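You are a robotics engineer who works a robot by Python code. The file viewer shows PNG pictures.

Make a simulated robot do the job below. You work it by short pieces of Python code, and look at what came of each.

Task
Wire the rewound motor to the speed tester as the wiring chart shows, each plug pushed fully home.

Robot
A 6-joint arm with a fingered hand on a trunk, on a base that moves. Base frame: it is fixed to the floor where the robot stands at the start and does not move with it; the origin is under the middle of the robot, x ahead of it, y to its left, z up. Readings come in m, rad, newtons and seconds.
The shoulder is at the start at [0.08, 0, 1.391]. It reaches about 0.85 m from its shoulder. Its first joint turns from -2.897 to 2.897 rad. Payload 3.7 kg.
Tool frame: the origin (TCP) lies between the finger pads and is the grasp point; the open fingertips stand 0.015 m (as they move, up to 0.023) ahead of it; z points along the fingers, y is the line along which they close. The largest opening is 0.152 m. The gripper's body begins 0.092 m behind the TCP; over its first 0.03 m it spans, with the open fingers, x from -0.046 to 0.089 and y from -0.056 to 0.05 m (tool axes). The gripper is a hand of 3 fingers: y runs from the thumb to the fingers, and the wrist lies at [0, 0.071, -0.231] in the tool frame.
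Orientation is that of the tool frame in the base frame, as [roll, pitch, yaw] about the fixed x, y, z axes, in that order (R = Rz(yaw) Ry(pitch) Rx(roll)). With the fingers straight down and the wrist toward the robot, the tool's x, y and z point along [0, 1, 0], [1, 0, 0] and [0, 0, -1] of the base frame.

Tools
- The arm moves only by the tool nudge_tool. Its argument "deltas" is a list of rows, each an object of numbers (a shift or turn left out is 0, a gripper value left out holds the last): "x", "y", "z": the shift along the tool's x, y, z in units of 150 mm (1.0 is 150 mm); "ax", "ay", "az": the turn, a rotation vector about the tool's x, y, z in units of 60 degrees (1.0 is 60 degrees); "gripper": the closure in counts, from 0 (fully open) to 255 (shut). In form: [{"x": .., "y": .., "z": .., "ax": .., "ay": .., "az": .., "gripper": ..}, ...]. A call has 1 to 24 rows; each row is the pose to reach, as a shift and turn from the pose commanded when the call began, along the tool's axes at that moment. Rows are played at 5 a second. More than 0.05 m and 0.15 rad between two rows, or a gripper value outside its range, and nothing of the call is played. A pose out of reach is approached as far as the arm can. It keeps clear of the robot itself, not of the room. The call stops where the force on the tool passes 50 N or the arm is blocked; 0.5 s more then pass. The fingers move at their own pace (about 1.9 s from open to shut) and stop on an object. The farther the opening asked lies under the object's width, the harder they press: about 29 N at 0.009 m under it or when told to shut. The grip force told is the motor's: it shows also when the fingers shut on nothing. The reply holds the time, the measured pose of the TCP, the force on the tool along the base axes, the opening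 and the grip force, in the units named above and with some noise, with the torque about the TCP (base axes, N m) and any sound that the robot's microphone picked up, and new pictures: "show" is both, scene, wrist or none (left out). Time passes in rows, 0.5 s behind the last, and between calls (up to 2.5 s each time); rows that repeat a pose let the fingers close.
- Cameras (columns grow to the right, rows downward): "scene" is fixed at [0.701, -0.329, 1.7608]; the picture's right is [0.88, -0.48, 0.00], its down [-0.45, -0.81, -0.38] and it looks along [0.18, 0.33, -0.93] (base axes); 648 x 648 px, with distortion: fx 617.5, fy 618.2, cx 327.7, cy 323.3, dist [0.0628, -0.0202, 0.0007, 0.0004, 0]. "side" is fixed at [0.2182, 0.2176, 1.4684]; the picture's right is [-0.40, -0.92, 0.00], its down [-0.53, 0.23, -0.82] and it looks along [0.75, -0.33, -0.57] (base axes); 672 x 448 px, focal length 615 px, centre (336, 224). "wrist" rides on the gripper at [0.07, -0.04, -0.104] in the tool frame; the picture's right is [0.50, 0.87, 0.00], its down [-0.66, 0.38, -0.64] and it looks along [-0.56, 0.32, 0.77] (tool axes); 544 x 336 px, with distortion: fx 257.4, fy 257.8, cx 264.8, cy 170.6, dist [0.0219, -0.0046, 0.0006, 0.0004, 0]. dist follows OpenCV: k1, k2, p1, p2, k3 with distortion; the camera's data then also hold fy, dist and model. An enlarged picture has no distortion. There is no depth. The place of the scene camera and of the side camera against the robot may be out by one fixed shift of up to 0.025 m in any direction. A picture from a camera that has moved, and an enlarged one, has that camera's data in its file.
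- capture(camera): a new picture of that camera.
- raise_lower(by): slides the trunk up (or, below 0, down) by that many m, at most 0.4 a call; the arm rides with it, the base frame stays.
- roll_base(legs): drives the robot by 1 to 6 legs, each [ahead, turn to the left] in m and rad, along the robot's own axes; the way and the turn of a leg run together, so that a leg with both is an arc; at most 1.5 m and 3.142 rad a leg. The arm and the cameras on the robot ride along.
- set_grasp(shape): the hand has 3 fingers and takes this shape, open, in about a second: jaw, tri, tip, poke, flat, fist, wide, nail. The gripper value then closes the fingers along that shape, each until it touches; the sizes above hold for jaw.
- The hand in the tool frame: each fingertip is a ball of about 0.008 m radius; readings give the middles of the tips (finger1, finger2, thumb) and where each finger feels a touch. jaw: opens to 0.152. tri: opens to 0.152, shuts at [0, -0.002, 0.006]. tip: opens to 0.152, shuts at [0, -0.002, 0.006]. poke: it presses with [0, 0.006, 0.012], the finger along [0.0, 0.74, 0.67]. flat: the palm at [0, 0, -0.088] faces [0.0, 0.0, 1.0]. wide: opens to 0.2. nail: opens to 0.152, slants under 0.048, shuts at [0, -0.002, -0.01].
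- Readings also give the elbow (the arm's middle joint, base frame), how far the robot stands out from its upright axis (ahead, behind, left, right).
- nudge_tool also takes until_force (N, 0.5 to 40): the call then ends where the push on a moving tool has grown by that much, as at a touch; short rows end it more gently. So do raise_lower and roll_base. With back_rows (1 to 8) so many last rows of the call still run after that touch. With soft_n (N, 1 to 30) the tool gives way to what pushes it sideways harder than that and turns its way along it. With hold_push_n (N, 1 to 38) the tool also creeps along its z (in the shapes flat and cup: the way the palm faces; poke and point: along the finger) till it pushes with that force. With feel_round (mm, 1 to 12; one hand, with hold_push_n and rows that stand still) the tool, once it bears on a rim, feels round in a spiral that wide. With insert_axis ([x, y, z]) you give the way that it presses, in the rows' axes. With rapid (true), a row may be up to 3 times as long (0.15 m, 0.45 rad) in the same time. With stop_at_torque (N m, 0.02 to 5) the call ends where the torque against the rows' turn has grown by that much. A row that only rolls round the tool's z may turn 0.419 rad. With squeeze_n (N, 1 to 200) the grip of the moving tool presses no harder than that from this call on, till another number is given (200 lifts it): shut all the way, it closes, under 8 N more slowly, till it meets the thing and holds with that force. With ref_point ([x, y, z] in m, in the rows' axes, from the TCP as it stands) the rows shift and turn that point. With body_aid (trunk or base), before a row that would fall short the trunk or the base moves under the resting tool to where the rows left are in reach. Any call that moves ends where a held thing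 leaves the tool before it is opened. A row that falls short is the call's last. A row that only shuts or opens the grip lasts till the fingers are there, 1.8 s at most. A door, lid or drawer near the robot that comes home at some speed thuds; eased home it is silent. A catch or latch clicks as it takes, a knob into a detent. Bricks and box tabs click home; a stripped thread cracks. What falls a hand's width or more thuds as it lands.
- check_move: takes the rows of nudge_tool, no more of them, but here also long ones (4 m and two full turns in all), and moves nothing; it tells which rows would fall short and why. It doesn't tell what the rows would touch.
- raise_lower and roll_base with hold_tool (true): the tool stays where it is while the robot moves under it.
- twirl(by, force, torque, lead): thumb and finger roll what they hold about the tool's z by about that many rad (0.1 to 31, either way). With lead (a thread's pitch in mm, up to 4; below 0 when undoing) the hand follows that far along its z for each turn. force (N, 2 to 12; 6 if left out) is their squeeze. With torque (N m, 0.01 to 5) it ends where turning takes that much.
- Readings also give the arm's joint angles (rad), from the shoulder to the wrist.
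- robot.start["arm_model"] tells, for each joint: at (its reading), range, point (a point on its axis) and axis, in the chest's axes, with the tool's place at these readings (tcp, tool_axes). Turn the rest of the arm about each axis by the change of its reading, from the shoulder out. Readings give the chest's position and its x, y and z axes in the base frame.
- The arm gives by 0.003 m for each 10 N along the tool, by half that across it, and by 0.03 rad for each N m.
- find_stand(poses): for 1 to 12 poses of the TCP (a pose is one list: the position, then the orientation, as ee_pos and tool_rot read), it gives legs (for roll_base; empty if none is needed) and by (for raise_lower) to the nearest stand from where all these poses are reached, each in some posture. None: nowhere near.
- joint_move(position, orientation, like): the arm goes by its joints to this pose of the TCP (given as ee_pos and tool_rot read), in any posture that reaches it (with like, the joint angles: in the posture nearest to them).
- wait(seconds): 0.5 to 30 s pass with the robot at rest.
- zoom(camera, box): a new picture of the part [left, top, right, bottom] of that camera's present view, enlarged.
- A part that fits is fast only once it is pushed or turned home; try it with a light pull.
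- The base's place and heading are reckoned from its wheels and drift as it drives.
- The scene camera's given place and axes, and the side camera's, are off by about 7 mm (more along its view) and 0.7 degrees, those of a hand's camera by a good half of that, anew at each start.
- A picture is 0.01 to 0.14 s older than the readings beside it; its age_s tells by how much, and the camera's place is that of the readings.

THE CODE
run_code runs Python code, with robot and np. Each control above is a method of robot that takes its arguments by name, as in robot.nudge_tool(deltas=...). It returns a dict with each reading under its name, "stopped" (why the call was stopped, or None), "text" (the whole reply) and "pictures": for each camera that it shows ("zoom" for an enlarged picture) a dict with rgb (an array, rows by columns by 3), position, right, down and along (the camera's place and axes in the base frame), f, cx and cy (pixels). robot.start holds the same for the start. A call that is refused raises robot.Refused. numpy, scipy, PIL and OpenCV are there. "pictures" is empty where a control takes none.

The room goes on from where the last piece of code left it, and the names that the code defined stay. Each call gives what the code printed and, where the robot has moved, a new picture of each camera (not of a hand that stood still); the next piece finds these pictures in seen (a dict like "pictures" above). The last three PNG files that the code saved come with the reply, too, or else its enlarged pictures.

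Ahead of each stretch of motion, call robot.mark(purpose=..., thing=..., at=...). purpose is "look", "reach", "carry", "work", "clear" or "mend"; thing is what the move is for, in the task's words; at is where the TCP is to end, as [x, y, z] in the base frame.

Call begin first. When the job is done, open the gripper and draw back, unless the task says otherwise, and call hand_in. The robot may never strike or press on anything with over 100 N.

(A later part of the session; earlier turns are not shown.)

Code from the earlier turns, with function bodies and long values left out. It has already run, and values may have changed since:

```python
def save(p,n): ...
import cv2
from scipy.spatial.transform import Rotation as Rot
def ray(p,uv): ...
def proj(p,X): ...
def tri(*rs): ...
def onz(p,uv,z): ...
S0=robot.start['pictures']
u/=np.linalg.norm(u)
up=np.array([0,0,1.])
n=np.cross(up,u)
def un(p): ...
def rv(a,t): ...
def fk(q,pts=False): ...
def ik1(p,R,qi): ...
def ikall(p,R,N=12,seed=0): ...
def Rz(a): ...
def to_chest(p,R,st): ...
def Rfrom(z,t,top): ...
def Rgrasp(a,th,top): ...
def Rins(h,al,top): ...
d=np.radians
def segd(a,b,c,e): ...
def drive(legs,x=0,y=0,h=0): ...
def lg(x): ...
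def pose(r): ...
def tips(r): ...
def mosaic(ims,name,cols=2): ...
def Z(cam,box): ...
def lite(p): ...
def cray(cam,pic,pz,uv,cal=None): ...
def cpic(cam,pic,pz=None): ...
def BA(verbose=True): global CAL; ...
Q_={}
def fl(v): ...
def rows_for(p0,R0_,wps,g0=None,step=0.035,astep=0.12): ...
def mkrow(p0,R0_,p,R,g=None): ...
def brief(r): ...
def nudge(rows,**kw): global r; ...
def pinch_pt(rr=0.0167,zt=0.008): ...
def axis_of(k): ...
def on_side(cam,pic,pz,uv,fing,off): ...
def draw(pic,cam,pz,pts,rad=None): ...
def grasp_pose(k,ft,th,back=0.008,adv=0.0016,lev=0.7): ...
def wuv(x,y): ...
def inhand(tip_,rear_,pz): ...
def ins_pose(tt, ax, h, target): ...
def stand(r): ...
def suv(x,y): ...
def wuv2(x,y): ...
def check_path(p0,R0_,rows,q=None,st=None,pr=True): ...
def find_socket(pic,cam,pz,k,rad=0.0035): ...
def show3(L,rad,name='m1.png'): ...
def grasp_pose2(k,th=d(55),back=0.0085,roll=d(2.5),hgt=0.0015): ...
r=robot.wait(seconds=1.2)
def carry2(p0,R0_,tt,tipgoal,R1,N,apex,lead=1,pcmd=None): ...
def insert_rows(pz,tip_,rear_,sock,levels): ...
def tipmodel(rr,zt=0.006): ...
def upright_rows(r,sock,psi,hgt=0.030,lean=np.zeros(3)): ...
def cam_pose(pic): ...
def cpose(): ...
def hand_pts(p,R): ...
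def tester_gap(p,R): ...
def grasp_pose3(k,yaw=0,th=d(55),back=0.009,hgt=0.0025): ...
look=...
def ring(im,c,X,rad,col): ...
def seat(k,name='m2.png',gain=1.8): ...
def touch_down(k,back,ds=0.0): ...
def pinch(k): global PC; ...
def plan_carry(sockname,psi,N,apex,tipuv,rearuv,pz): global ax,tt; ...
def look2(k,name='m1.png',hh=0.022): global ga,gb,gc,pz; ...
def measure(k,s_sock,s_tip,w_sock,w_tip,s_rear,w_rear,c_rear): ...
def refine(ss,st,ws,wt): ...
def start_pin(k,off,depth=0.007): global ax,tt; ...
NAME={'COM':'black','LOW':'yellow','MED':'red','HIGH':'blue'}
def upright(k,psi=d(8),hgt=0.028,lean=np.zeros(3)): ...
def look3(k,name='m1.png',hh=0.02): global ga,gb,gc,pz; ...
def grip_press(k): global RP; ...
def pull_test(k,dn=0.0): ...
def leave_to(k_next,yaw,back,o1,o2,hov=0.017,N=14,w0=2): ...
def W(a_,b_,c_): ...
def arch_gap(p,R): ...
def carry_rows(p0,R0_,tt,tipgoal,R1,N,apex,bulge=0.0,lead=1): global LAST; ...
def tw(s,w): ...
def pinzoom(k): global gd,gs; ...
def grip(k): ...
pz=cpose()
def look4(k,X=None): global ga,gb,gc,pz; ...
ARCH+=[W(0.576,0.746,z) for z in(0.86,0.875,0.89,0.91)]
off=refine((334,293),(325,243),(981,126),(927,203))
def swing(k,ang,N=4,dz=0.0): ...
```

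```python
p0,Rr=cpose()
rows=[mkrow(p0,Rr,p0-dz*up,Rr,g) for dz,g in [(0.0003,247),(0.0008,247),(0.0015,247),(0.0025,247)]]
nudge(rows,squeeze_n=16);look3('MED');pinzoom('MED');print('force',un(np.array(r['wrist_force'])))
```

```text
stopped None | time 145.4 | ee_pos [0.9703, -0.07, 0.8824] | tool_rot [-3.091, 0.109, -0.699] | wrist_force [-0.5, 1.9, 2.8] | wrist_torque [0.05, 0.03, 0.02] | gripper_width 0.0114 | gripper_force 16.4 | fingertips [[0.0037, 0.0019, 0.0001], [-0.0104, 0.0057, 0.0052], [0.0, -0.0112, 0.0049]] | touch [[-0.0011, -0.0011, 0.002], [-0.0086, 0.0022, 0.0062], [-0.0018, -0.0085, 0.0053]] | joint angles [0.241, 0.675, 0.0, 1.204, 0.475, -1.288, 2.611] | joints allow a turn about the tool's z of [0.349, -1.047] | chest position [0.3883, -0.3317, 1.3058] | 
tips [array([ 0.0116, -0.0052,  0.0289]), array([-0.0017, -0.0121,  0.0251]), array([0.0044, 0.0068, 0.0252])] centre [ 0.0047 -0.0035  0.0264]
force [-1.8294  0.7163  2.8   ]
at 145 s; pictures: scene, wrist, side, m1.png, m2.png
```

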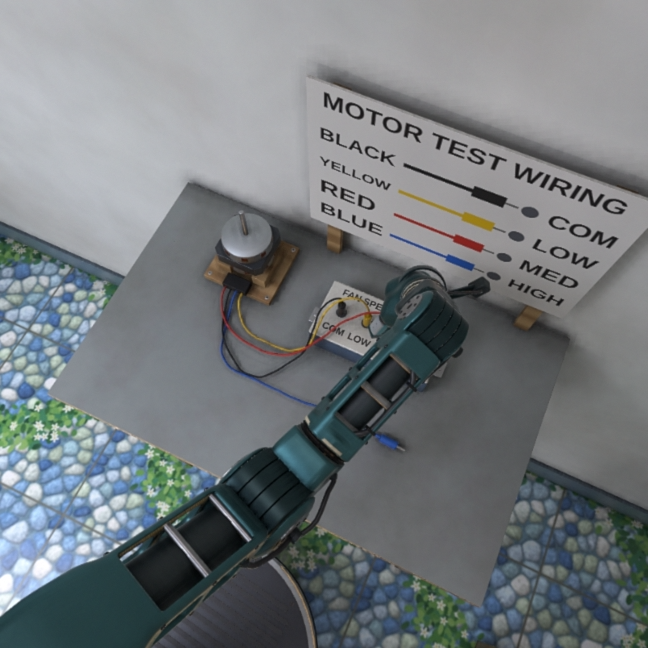

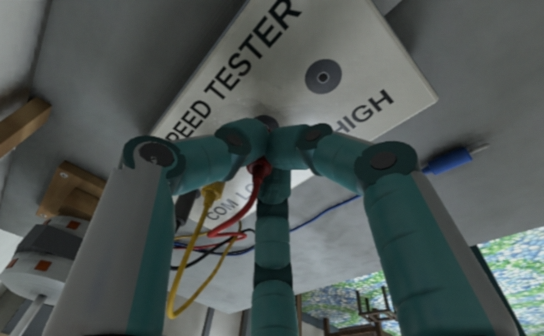

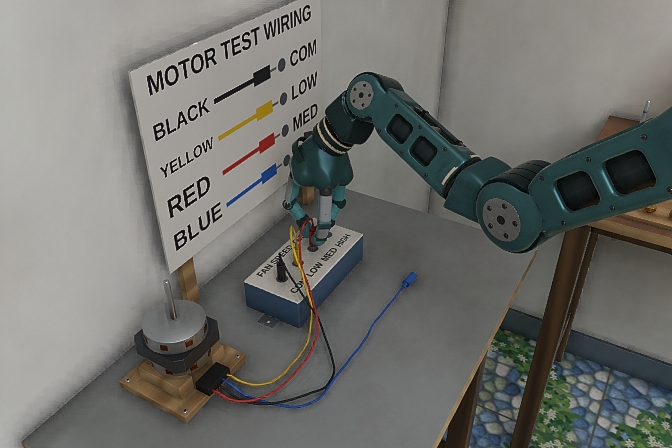

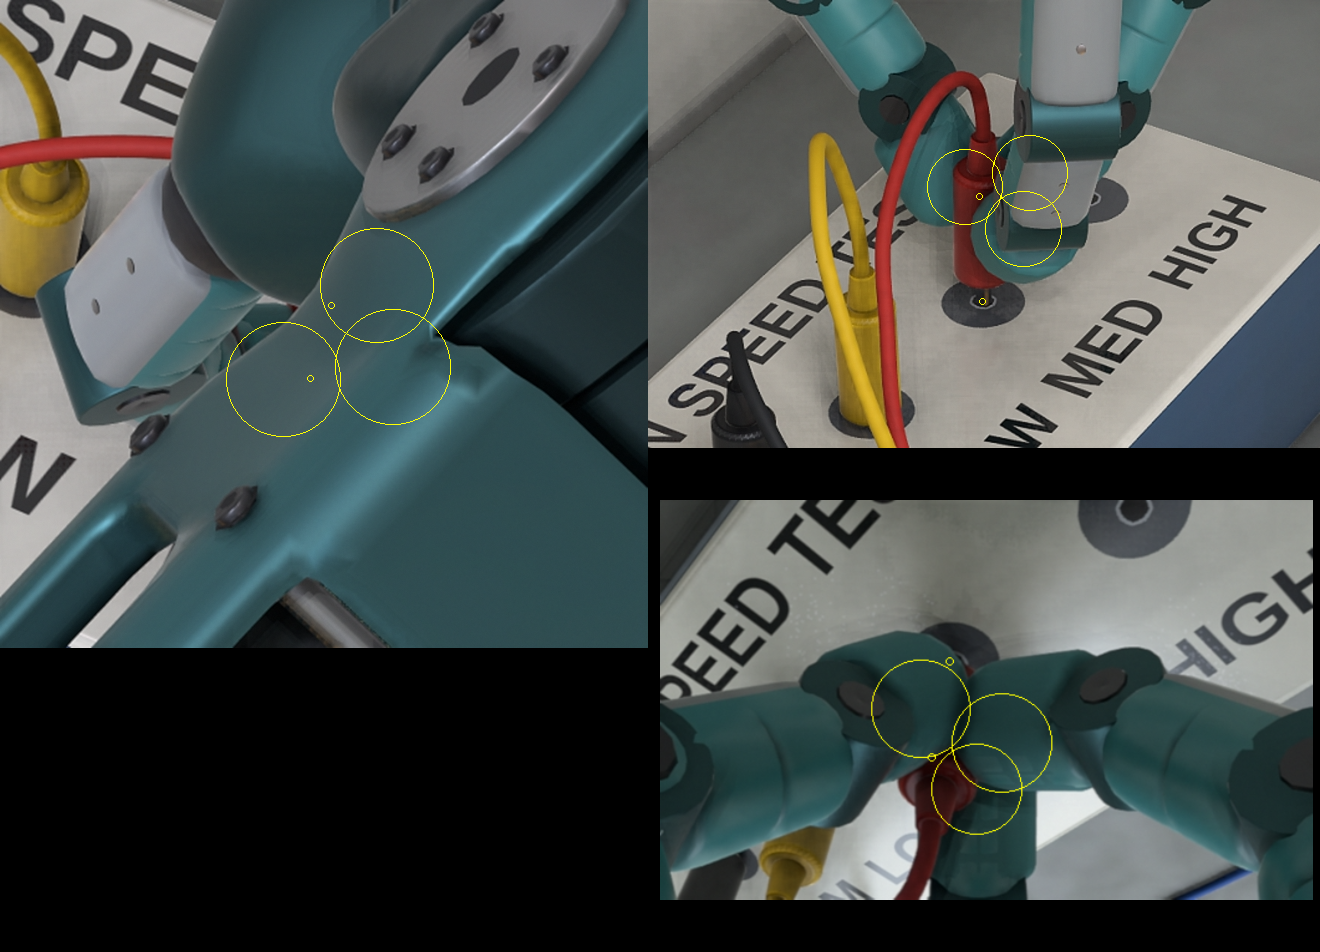

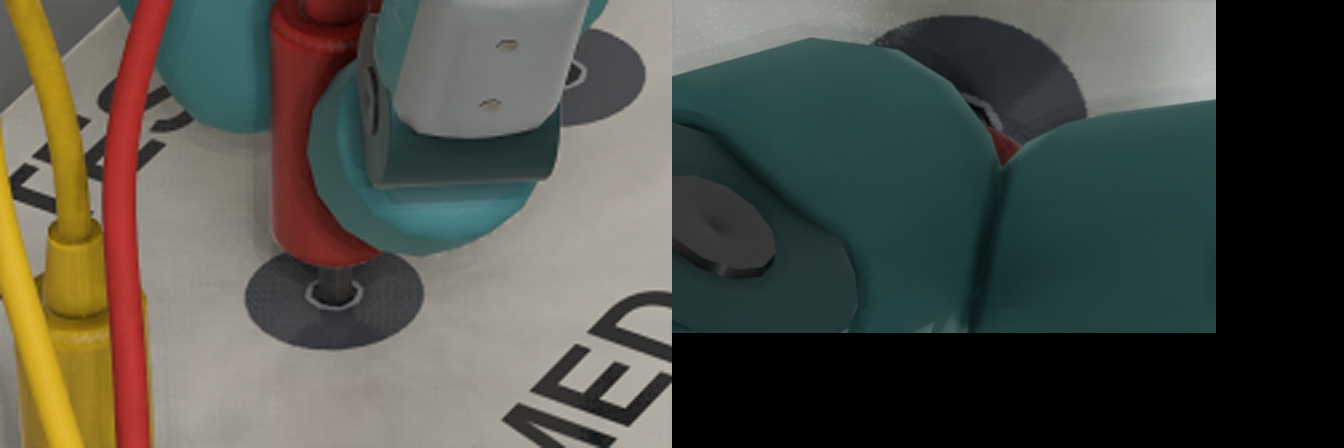

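```python
p0,Rr=cpose()
rows=[mkrow(p0,Rr,p0-dz*up-0.12*dz*n-0.03*dz*u,Rr) for dz in np.linspace(0.002,0.014,7)]
robot.mark(purpose='work',thing='red plug into MED',at=fl(p0-0.008*up))
nudge(rows,until_force=16);look3('MED');pinzoom('MED');print('went',un(pz[0]-p0),'force',un(np.array(r['wrist_force'])))
```

```text
stopped None | time 147.3 | ee_pos [0.9704, -0.0704, 0.8728] | tool_rot [-3.084, 0.107, -0.699] | wrist_force [-0.1, 0.7, 10.1] | wrist_torque [0.09, 0.04, -0.02] | gripper_width 0.0116 | gripper_force 15.7 | fingertips [[0.0026, 0.0023, 0.0009], [-0.0104, 0.0057, 0.0052], [-0.0001, -0.0108, 0.0044]] | touch [[-0.0026, -0.0014, 0.0016], [-0.0091, 0.0022, 0.0075], [-0.0023, -0.0084, 0.0051]] | joint angles [0.241, 0.667, 0.0, 1.187, 0.482, -1.258, 2.594] | joints allow a turn about the tool's z of [0.349, -1.047] | chest position [0.3871, -0.334, 1.3045] | heard snap | 
tips [array([ 0.0099, -0.0056,  0.0187]), array([-0.0024, -0.0118,  0.0156]), array([0.0038, 0.0066, 0.0163])] centre [ 0.0038 -0.0036  0.0169]
went [-0.0006  0.0002 -0.0095] force [-0.6244  0.3319 10.1   ]
at 147 s; pictures: scene, wrist, side, m1.png, m2.png
```

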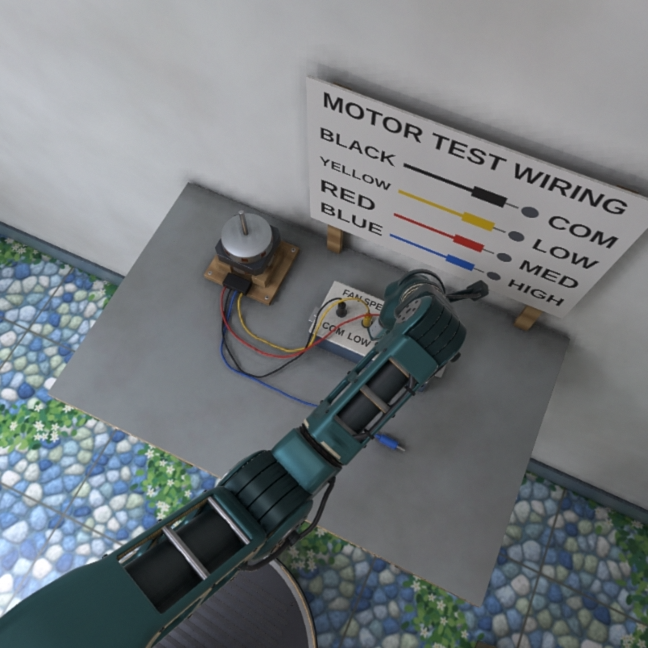

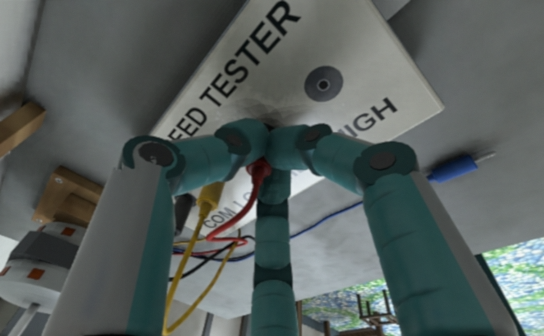

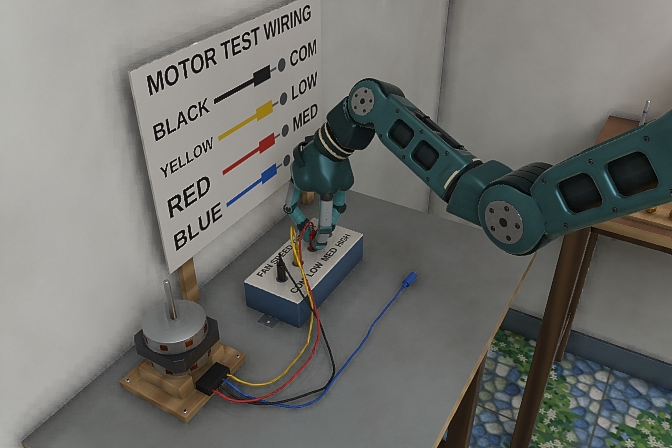

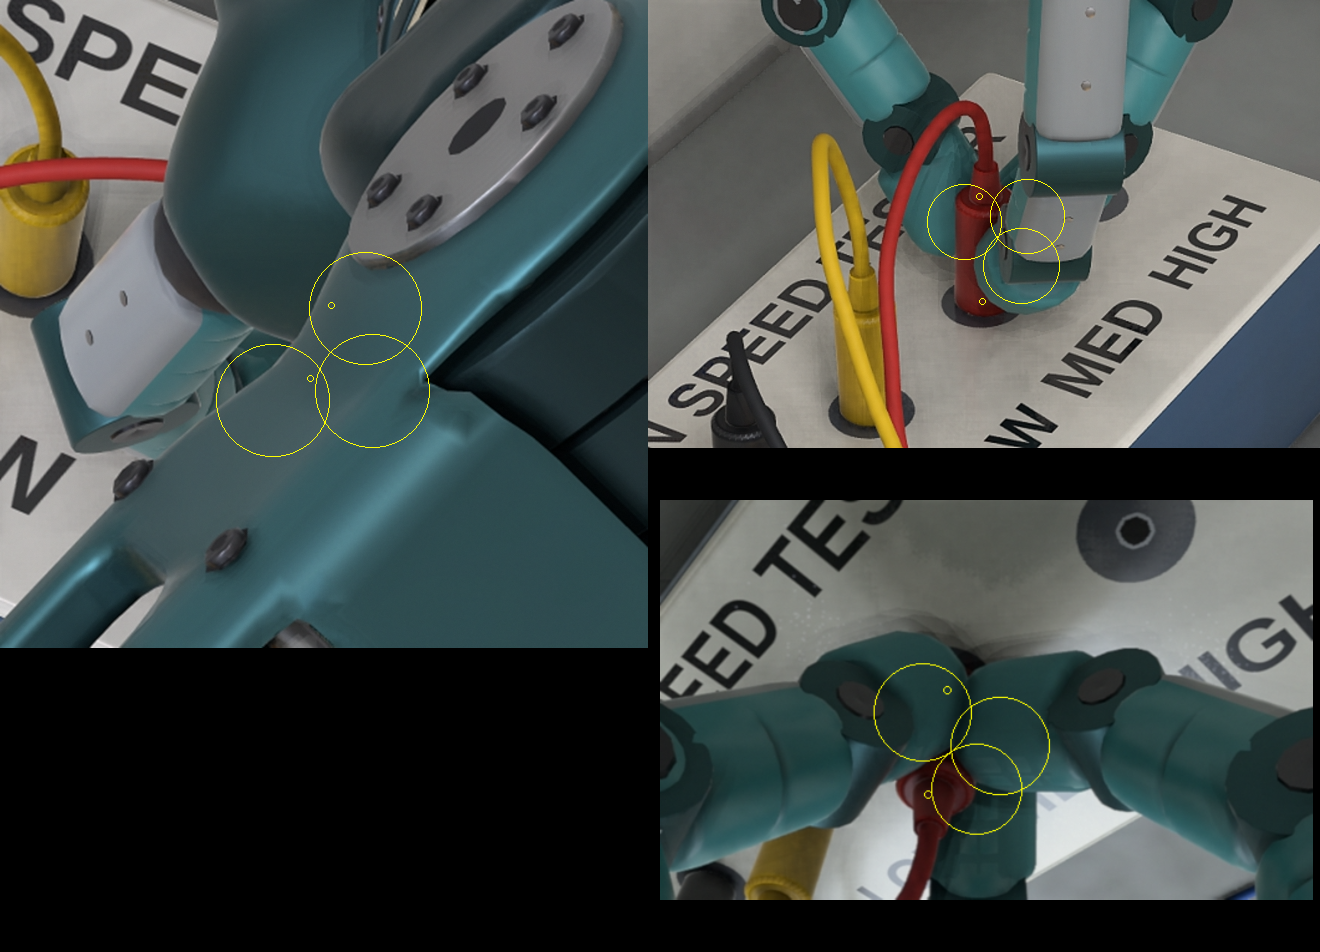

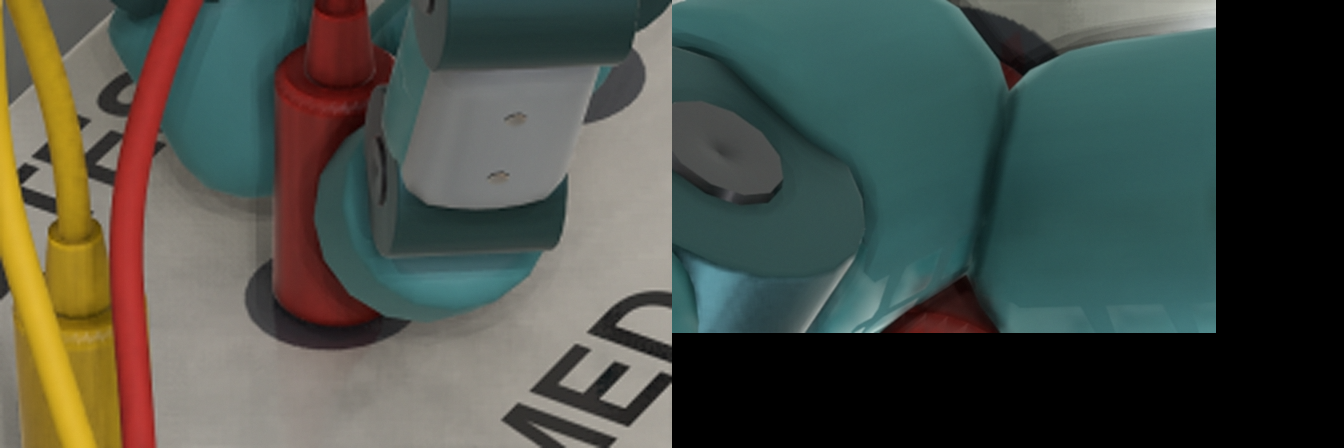

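```python
pull_test('MED',dn=0.001);pinzoom('MED')
```

```text
stopped None | time 149.2 | ee_pos [0.9705, -0.0684, 0.8752] | tool_rot [-3.095, 0.107, -0.7] | wrist_force [0.2, 1.0, -8.2] | wrist_torque [0.01, -0.02, -0.01] | gripper_width 0.0109 | gripper_force 16.0 | fingertips [[0.0038, 0.0021, 0.0021], [-0.0104, 0.0057, 0.0052], [-0.0004, -0.0113, 0.0052]] | touch [[-0.0017, -0.0006, 0.0019], [-0.0072, 0.0024, 0.0063], [-0.0023, -0.0078, 0.0048]] | joint angles [0.237, 0.668, 0.0, 1.199, 0.473, -1.278, 2.606] | joints allow a turn about the tool's z of [0.349, -1.047] | chest position [0.3902, -0.3314, 1.3046] | 
tips [array([ 0.012 , -0.0059,  0.0222]), array([-0.0012, -0.0127,  0.0205]), array([0.0045, 0.0062, 0.0202])] centre [ 0.0051 -0.0042  0.021 ]
went [ 0.0011 -0.0009  0.0048] force [-0.6898  0.7511 -8.2   ]
at 149 s; pictures: scene, wrist, side, m1.png, m2.png
```

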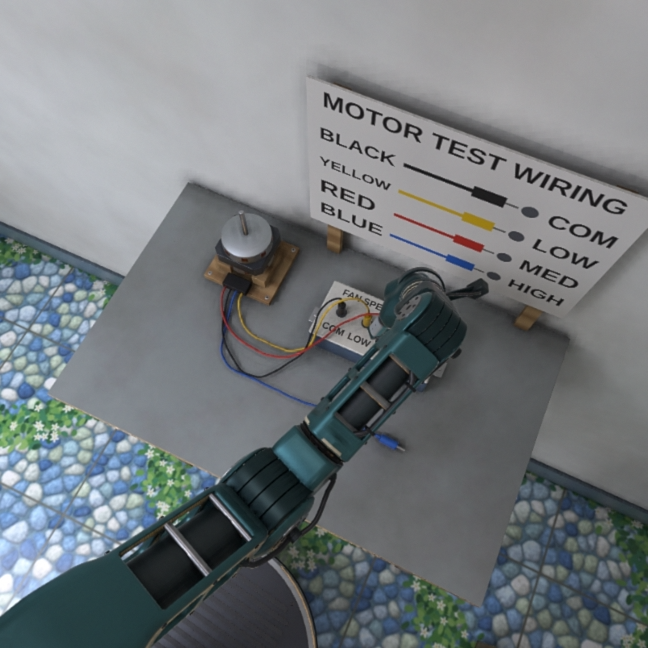

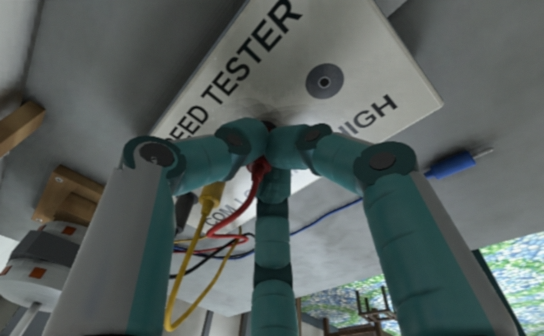

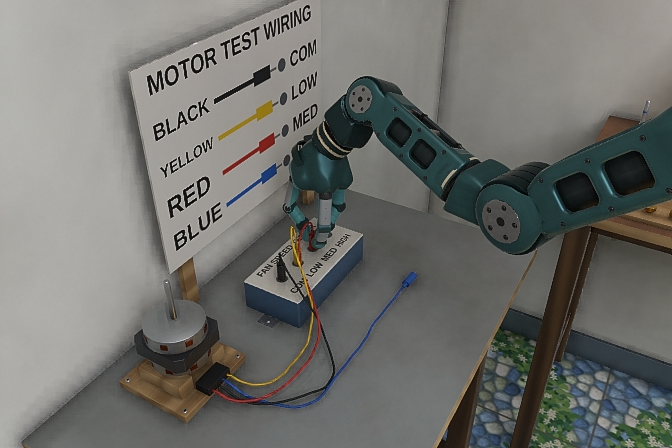

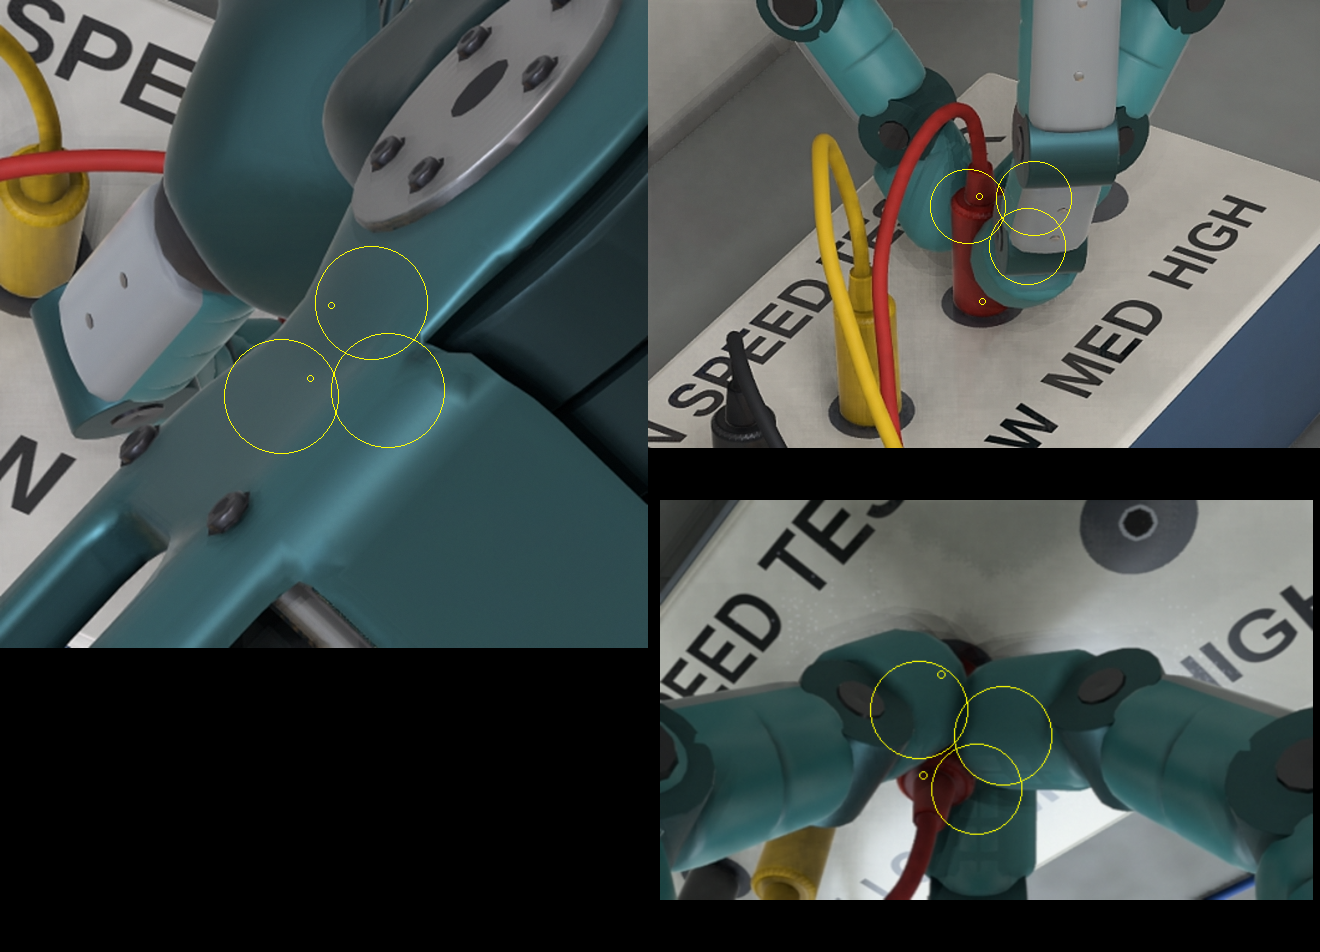

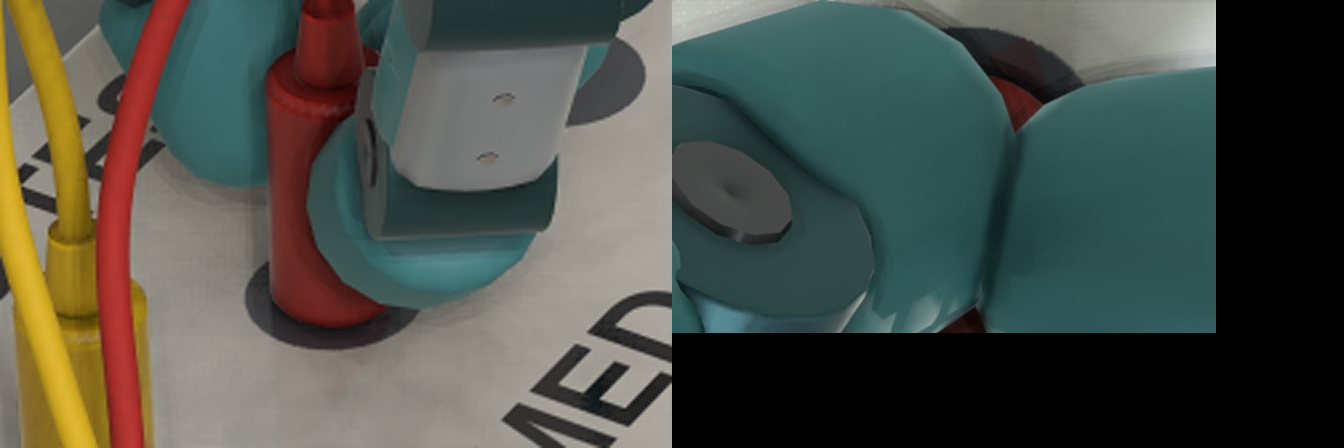

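```python
X=Q_['bl2'];pz=cpose()
c=proj(cpic('scene',S0['scene']),X);ga=Z('scene',[c[0]-30,c[1]-30,c[0]+30,c[1]+30])
c=proj(cpic('side',S0['side']),X);gb=Z('side',[c[0]-30,c[1]-20,c[0]+30,c[1]+20])
gc=Z('wrist',[400,130,510,198])
show3([Q_['bl2'+x] for x in ('','tip','rear')],[0]*3)
print([un(Q_['bl2'+x]) for x in ('','tip','rear')]); print(ARCH[:2],len(ARCH))
```

```text
[array([0.6814, 0.6006, 0.8064]), array([0.7084, 0.5989, 0.807 ]), array([0.6592, 0.6017, 0.8068])]
[array([ 0.9295, -0.0149,  0.925 ]), array([ 0.9109, -0.0098,  0.93  ])] 11
at 149 s; pictures: m1.png
```

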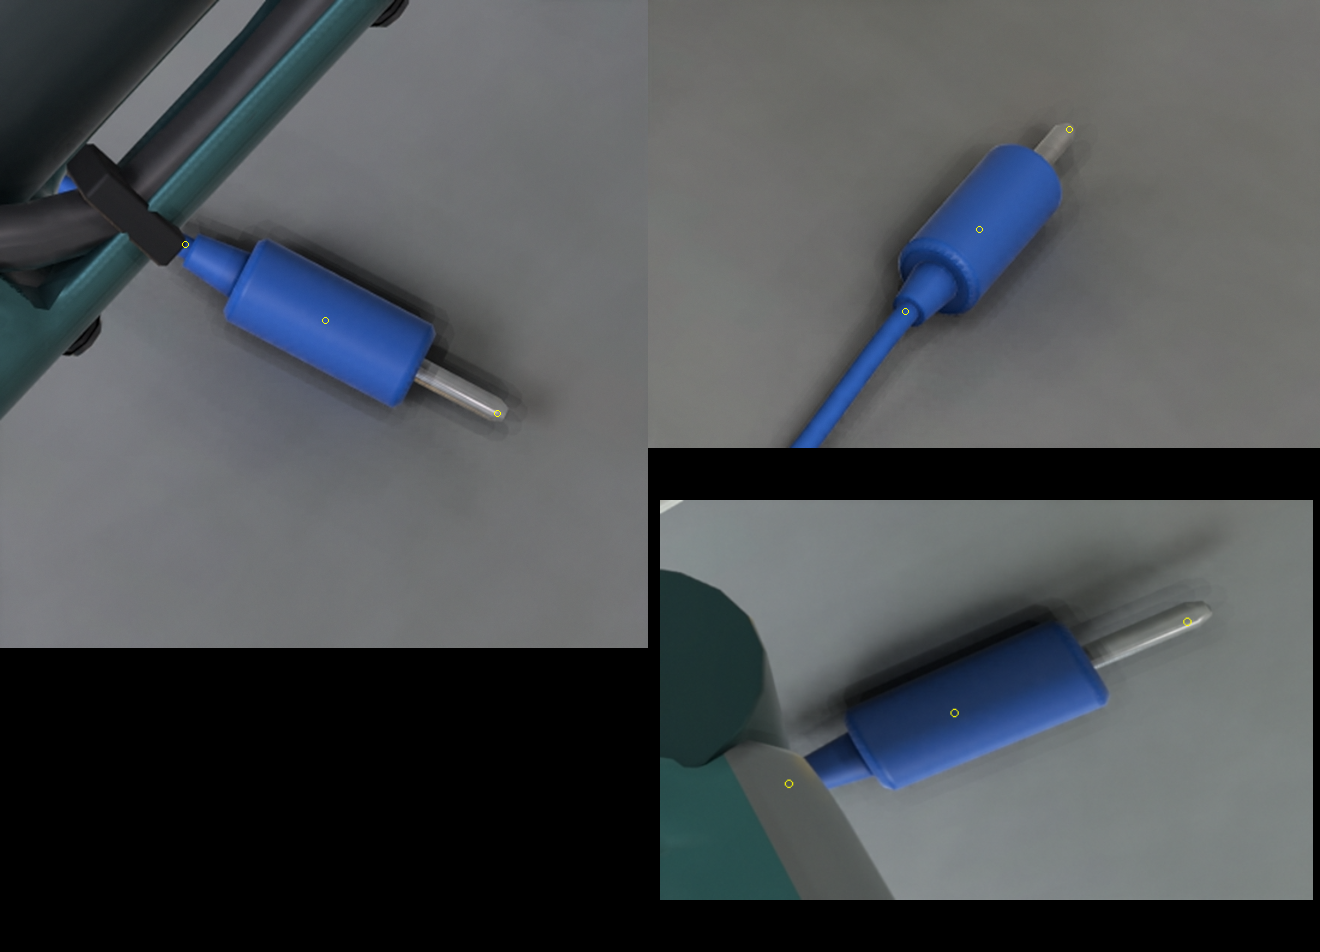

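```python
for key,sc,sd in (('bl3',(330,323),(980,229)),('bl3tip',(505,412),(1067,127)),('bl3rear',(190,248),(908,309))):
    Q_[key],e=tri(cray('scene',ga,pz,sc),cray('side',gb,pz,suv(*sd)));print(key,un(Q_[key]),e)
print('heading',np.degrees(np.arctan2(axis_of('bl3')@n,axis_of('bl3')@u)))
la=Z('scene',[200,240,420,460]);lb=Z('side',[190,200,490,420])
def redmask(im):
    im=im.astype(float);return (im[...,0]>70)&(im[...,0]>1.9*im[...,1])&(im[...,0]>1.9*im[...,2])
ma,mb=redmask(la['rgb']),redmask(lb['rgb'])
db=cv2.distanceTransform((~mb).astype(np.uint8),cv2.DIST_L2,3)
cb_=cpic('side',lb);ca_=cpic('scene',la)
RED=[]
for x in range(70,540,25):
    ys=np.nonzero(ma[:,x])[0];ys=ys[ys>150]
    if len(ys)==0: continue
    y=np.median(ys);o,dv=ray(ca_,(x,y));best=[]
    for z in np.arange(0.80,0.96,0.001):
        P=o+dv*(z-o[2])/dv[2];c=proj(cb_,P)
        if 0<=c[0]<db.shape[1] and 0<=c[1]<db.shape[0] and db[int(c[1]),int(c[0])]<1: best.append(z)
    if best:
        P=o+dv*(np.median(best)-o[2])/dv[2];RED.append(P);print(x,y,un(P).round(3),round(min(best),3),round(max(best),3))
mosaic([la['rgb'],lb['rgb']],'m2.png')
```

```text
bl3 [0.6821 0.6007 0.8059] [np.float64(8.68771194928564e-05), np.float64(8.687711949295892e-05)]
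bl3tip [0.7093 0.5998 0.8065] [np.float64(3.386602848299992e-05), np.float64(3.386602848278734e-05)]
bl3rear [0.6599 0.6016 0.8067] [np.float64(2.3655986594187348e-05), np.float64(2.365598659405065e-05)]
heading -2.0768272685409563
70 230.0 [0.355 0.669 0.806] 0.804 0.809
95 273.0 [0.381 0.652 0.809] 0.803 0.943
120 296.0 [0.401 0.645 0.812] 0.803 0.919
145 312.5 [0.419 0.642 0.816] 0.803 0.898
170 326.5 [0.436 0.639 0.819] 0.803 0.874
195 337.5 [0.453 0.638 0.827] 0.802 0.852
220 343.0 [0.465 0.643 0.82 ] 0.8 0.839
245 345.0 [0.477 0.648 0.817] 0.8 0.834
270 341.5 [0.49  0.653 0.828] 0.822 0.835
295 332.0 [0.501 0.661 0.836] 0.831 0.84
320 317.0 [0.511 0.672 0.843] 0.84 0.846
345 300.5 [0.52  0.683 0.852] 0.849 0.855
370 284.0 [0.529 0.695 0.86 ] 0.857 0.862
420 244.5 [0.551 0.706 0.913] 0.879 0.918
445 234.5 [0.561 0.713 0.922] 0.88 0.935
470 224.0 [0.566 0.734 0.895] 0.887 0.941
495 218.5 [0.577 0.74  0.902] 0.89 0.934
520 218.0 [0.589 0.744 0.906] 0.886 0.925
at 149 s; pictures: m2.png
```

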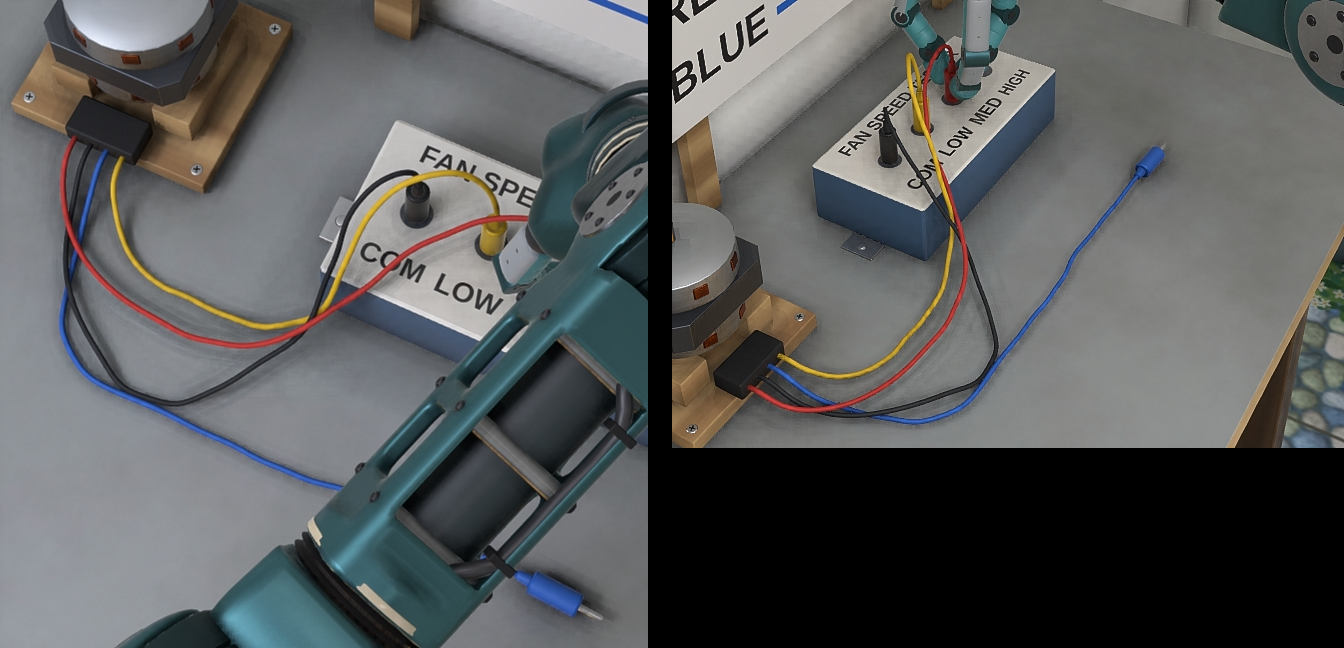

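```python
ARCH_Y=list(ARCH)
ARCH=ARCH_Y+[W(*p) for p in [(0.49,0.653,0.828),(0.501,0.661,0.836),(0.52,0.683,0.852),(0.529,0.695,0.86),(0.548,0.72,0.882),(0.566,0.734,0.895),(0.577,0.74,0.902),(0.589,0.744,0.906),(0.605,0.747,0.907)]]
def bench_gap(p,R): return min(X[2]-w-0.80 for X,w in hand_pts(p,R))
rows,path,pg=leave_to('bl3',0,0.0055,W(0.06,-0.01,0.05),W(0.03,-0.01,0.12),N=13)
print([un(p).round(3) for p,R,g in path])
print('tester',[round(float(tester_gap(p,R)),3) for p,R,g in path]);print('arch',[round(float(arch_gap(p,R)),3) for p,R,g in path]);print('bench',[round(float(bench_gap(p,R)),3) for p,R,g in path])
p0,Rr=cpose();check_path(p0,Rr,rows);print(robot.check_move(deltas=rows)['text'])
print('steps',[(round(float(np.linalg.norm(b[0]-a[0])),3),round(float(Rot.from_matrix(a[1].T@b[1]).magnitude()),3)) for a,b in zip(path[:-1],path[1:])])
q=np.array(r['joint angles']);st=stand(r)
for ps in (8,14,20,26):
  for tt_,ax_ in ((np.array([0.0095,0.004,0.035]),np.array([0.48,0.29,0.82])),(np.array([-0.002,-0.001,0.039]),np.array([0.1,0.06,0.99]))):
    ax_=ax_/np.linalg.norm(ax_)
    for hz in (0.01,-0.014):
        p,R=ins_pose(tt_,ax_,Rz(-d(ps))@u,Q_['HIGH']+hz*up);qq,e=ik1(*to_chest(p,R,st),q);print(ps,hz,qq.round(2),round(e,4),un(p+R@np.array([0.085,-0.049,-0.122]))[1])
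```

```text
[array([0.628, 0.742, 0.876]), array([0.628, 0.742, 0.876]), array([0.629, 0.742, 0.884]), array([0.634, 0.741, 0.9  ]), array([0.65 , 0.734, 0.913]), array([0.663, 0.722, 0.924]), array([0.674, 0.707, 0.93 ]), array([0.682, 0.689, 0.934]), array([0.688, 0.67 , 0.933]), array([0.691, 0.652, 0.929]), array([0.693, 0.636, 0.922]), array([0.692, 0.623, 0.911]), array([0.691, 0.613, 0.898]), array([0.688, 0.606, 0.883]), array([0.684, 0.602, 0.867]), array([0.681, 0.6  , 0.851]), array([0.677, 0.601, 0.836])]
tester [0.006, 0.006, 0.014, 0.03, 0.043, 0.053, 0.062, 0.065, 0.064, 0.063, 0.063, 0.06, 0.054, 0.042, 0.034, 0.032, 0.032]
arch [0.021, 0.021, 0.019, 0.017, 0.031, 0.046, 0.059, 0.069, 0.074, 0.075, 0.075, 0.077, 0.081, 0.081, 0.071, 0.064, 0.055]
bench [0.059, 0.059, 0.067, 0.083, 0.096, 0.106, 0.115, 0.117, 0.116, 0.111, 0.102, 0.091, 0.078, 0.062, 0.047, 0.031, 0.016]
0 [0.6282 0.7422 0.8763] [ 0.24  0.66  0.    1.21  0.47 -1.29  2.61] 0.0 cam [0.7128 0.8076 0.9906]
3 [0.6339 0.7405 0.9003] [ 0.25  0.68  0.    1.27  0.47 -1.36  2.63] 0.0 cam [0.7185 0.806  1.0146]
6 [0.6739 0.7068 0.9304] [ 0.3   0.65  0.    1.46  0.4  -1.54  2.58] 0.0 cam [0.7427 0.7763 1.0527]
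9 [0.6911 0.6523 0.9291] [ 0.21  0.48  0.    1.77  0.11 -1.64  2.41] 0.0 cam [0.7081 0.7321 1.0628]
12 [0.6905 0.6127 0.8977] [ 0.05  0.26  0.    1.86 -0.23 -1.48  2.28] 0.0 cam [0.6544 0.6986 1.0234]
15 [0.6807 0.6003 0.8511] [-0.09  0.15  0.    1.71 -0.5  -1.24  2.36] 0.0 cam [0.6121 0.6878 0.9613]
16 [0.6771 0.6008 0.8364] [-0.1   0.14  0.    1.66 -0.52 -1.2   2.39] 0.0 cam [0.6085 0.6883 0.9466]
max cam n 0.808
every row is in reach
fingertips at the last pose, as now bent (base frame): [[0.888, -0.196, 0.842], [0.877, -0.199, 0.832], [0.894, -0.188, 0.832]]
steps [(0.0, 0.0), (0.008, 0.0), (0.017, 0.0), (0.022, 0.0), (0.021, 0.0), (0.02, 0.122), (0.02, 0.122), (0.019, 0.122), (0.019, 0.122), (0.018, 0.122), (0.017, 0.122), (0.017, 0.122), (0.017, 0.122), (0.017, 0.122), (0.016, 0.0), (0.015, 0.0)]
8 0.01 [ 0.51  1.06  0.    0.24  1.16 -1.26  1.98] 0.0005 0.8117282788117035
8 -0.014 [ 0.5   1.03  0.    0.24  1.18 -1.22  1.94] 0.0069 0.8117282788117035
8 0.01 [ 0.33  0.78  0.    1.07  0.6  -1.37  2.39] 0.0 0.8221067249434666
8 -0.014 [ 0.33  0.77  0.    1.    0.61 -1.3   2.34] 0.0 0.8221067249434666
14 0.01 [ 0.51  0.85  0.    0.71  1.09 -1.28  2.27] 0.0 0.7976324249769987
14 -0.014 [ 0.51  0.88  0.    0.53  1.13 -1.22  2.14] 0.0 0.7976324249769987
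14 0.01 [ 0.32  0.74  0.    1.14  0.54 -1.33  2.5 ] 0.0 0.8132376964590858
14 -0.014 [ 0.32  0.73  0.    1.07  0.55 -1.27  2.46] 0.0 0.8132376964590858
20 0.01 [ 0.51  0.74  0.    0.92  1.04 -1.23  2.42] 0.0 0.7829917123814742
20 -0.014 [ 0.51  0.76  0.    0.8   1.08 -1.18  2.33] 0.0 0.7829917123814742
20 0.01 [ 0.31  0.72  0.    1.19  0.48 -1.31  2.61] 0.0 0.8036528345939147
20 -0.014 [ 0.31  0.7   0.    1.13  0.49 -1.24  2.58] 0.0 0.8036528345939147
26 0.01 [ 0.5   0.66  0.    1.07  0.98 -1.18  2.55] 0.0 0.7679665477360931
26 -0.014 [ 0.5   0.67  0.    0.98  1.02 -1.13  2.47] 0.0 0.7679665477360931
26 0.01 [ 0.3   0.69  0.    1.24  0.4  -1.28  2.73] 0.0 0.7934571531003094
26 -0.014 [ 0.3   0.68  0.    1.18  0.41 -1.21  2.7 ] 0.0 0.7934571531003094
at 149 s; pictures: scene, wrist, side
```

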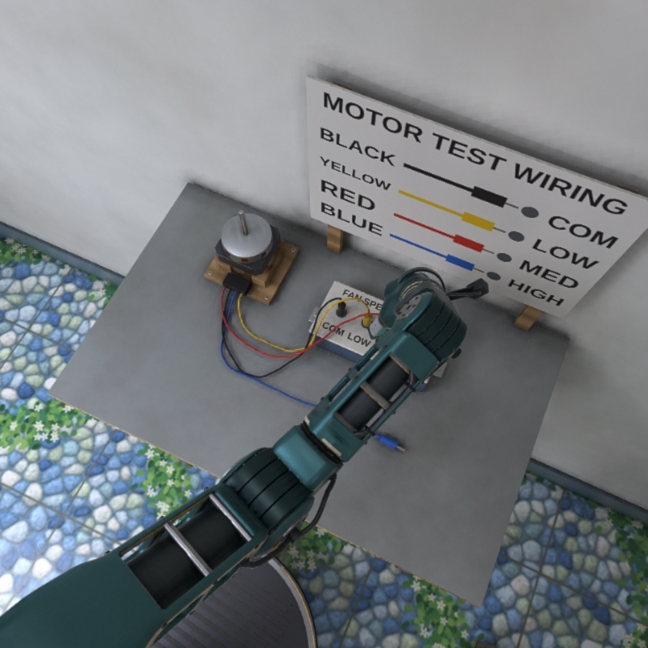

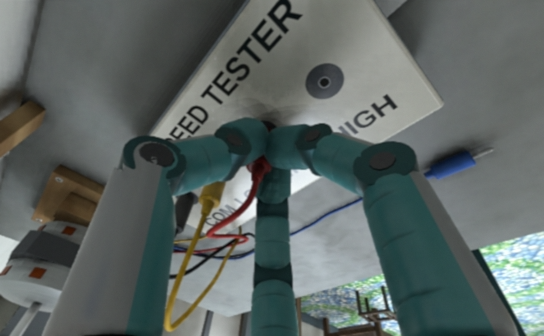

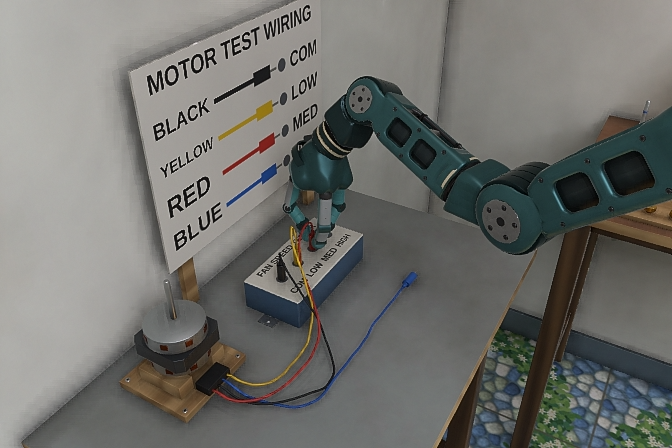

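```python
rows,path,pg=leave_to('bl3',0,0.0055,W(0.055,-0.012,0.04),W(0.025,-0.008,0.10),N=12)
p0,Rr=cpose();pc=p0+0.005*up   # the commanded pose lies above the real one while pulling
rows=[mkrow(pc,Rr,p,R,g) for p,R,g in path]
print('tester',min(round(float(tester_gap(p,R)),3) for p,R,g in path[3:]),'arch',min(round(float(arch_gap(p,R)),3) for p,R,g in path))
ck=robot.check_move(deltas=rows)['text'];assert 'every row is in reach' in ck
robot.mark(purpose='reach',thing='blue plug',at=fl(pg))
nudge(rows);look('bl3');seat('MED')
```

```text
tester 0.03 arch 0.017
stopped None | time 154.2 | ee_pos [0.8851, -0.193, 0.8349] | tool_rot [2.53, -0.791, -0.196] | wrist_force [-1.1, 0.1, 0.1] | wrist_torque [0.02, -0.01, 0.03] | gripper_width 0.0211 | gripper_force 0.0 | fingertips [[0.0158, 0.0095, 0.006], [-0.0161, 0.009, 0.0057], [-0.0003, -0.019, 0.0061]] | joint angles [-0.093, 0.148, 0.0, 1.642, -0.518, -1.18, 2.402] | joints allow a turn about the tool's z of [0.349, -1.396] | chest position [0.3877, -0.3327, 1.3051] | 
tip 0.01 -0.0003 0.0399
tip -0.0063 0.0151 0.0172
tip -0.0062 -0.0171 0.0169
at 154 s; pictures: scene, wrist, side, m1.png, m2.png
```

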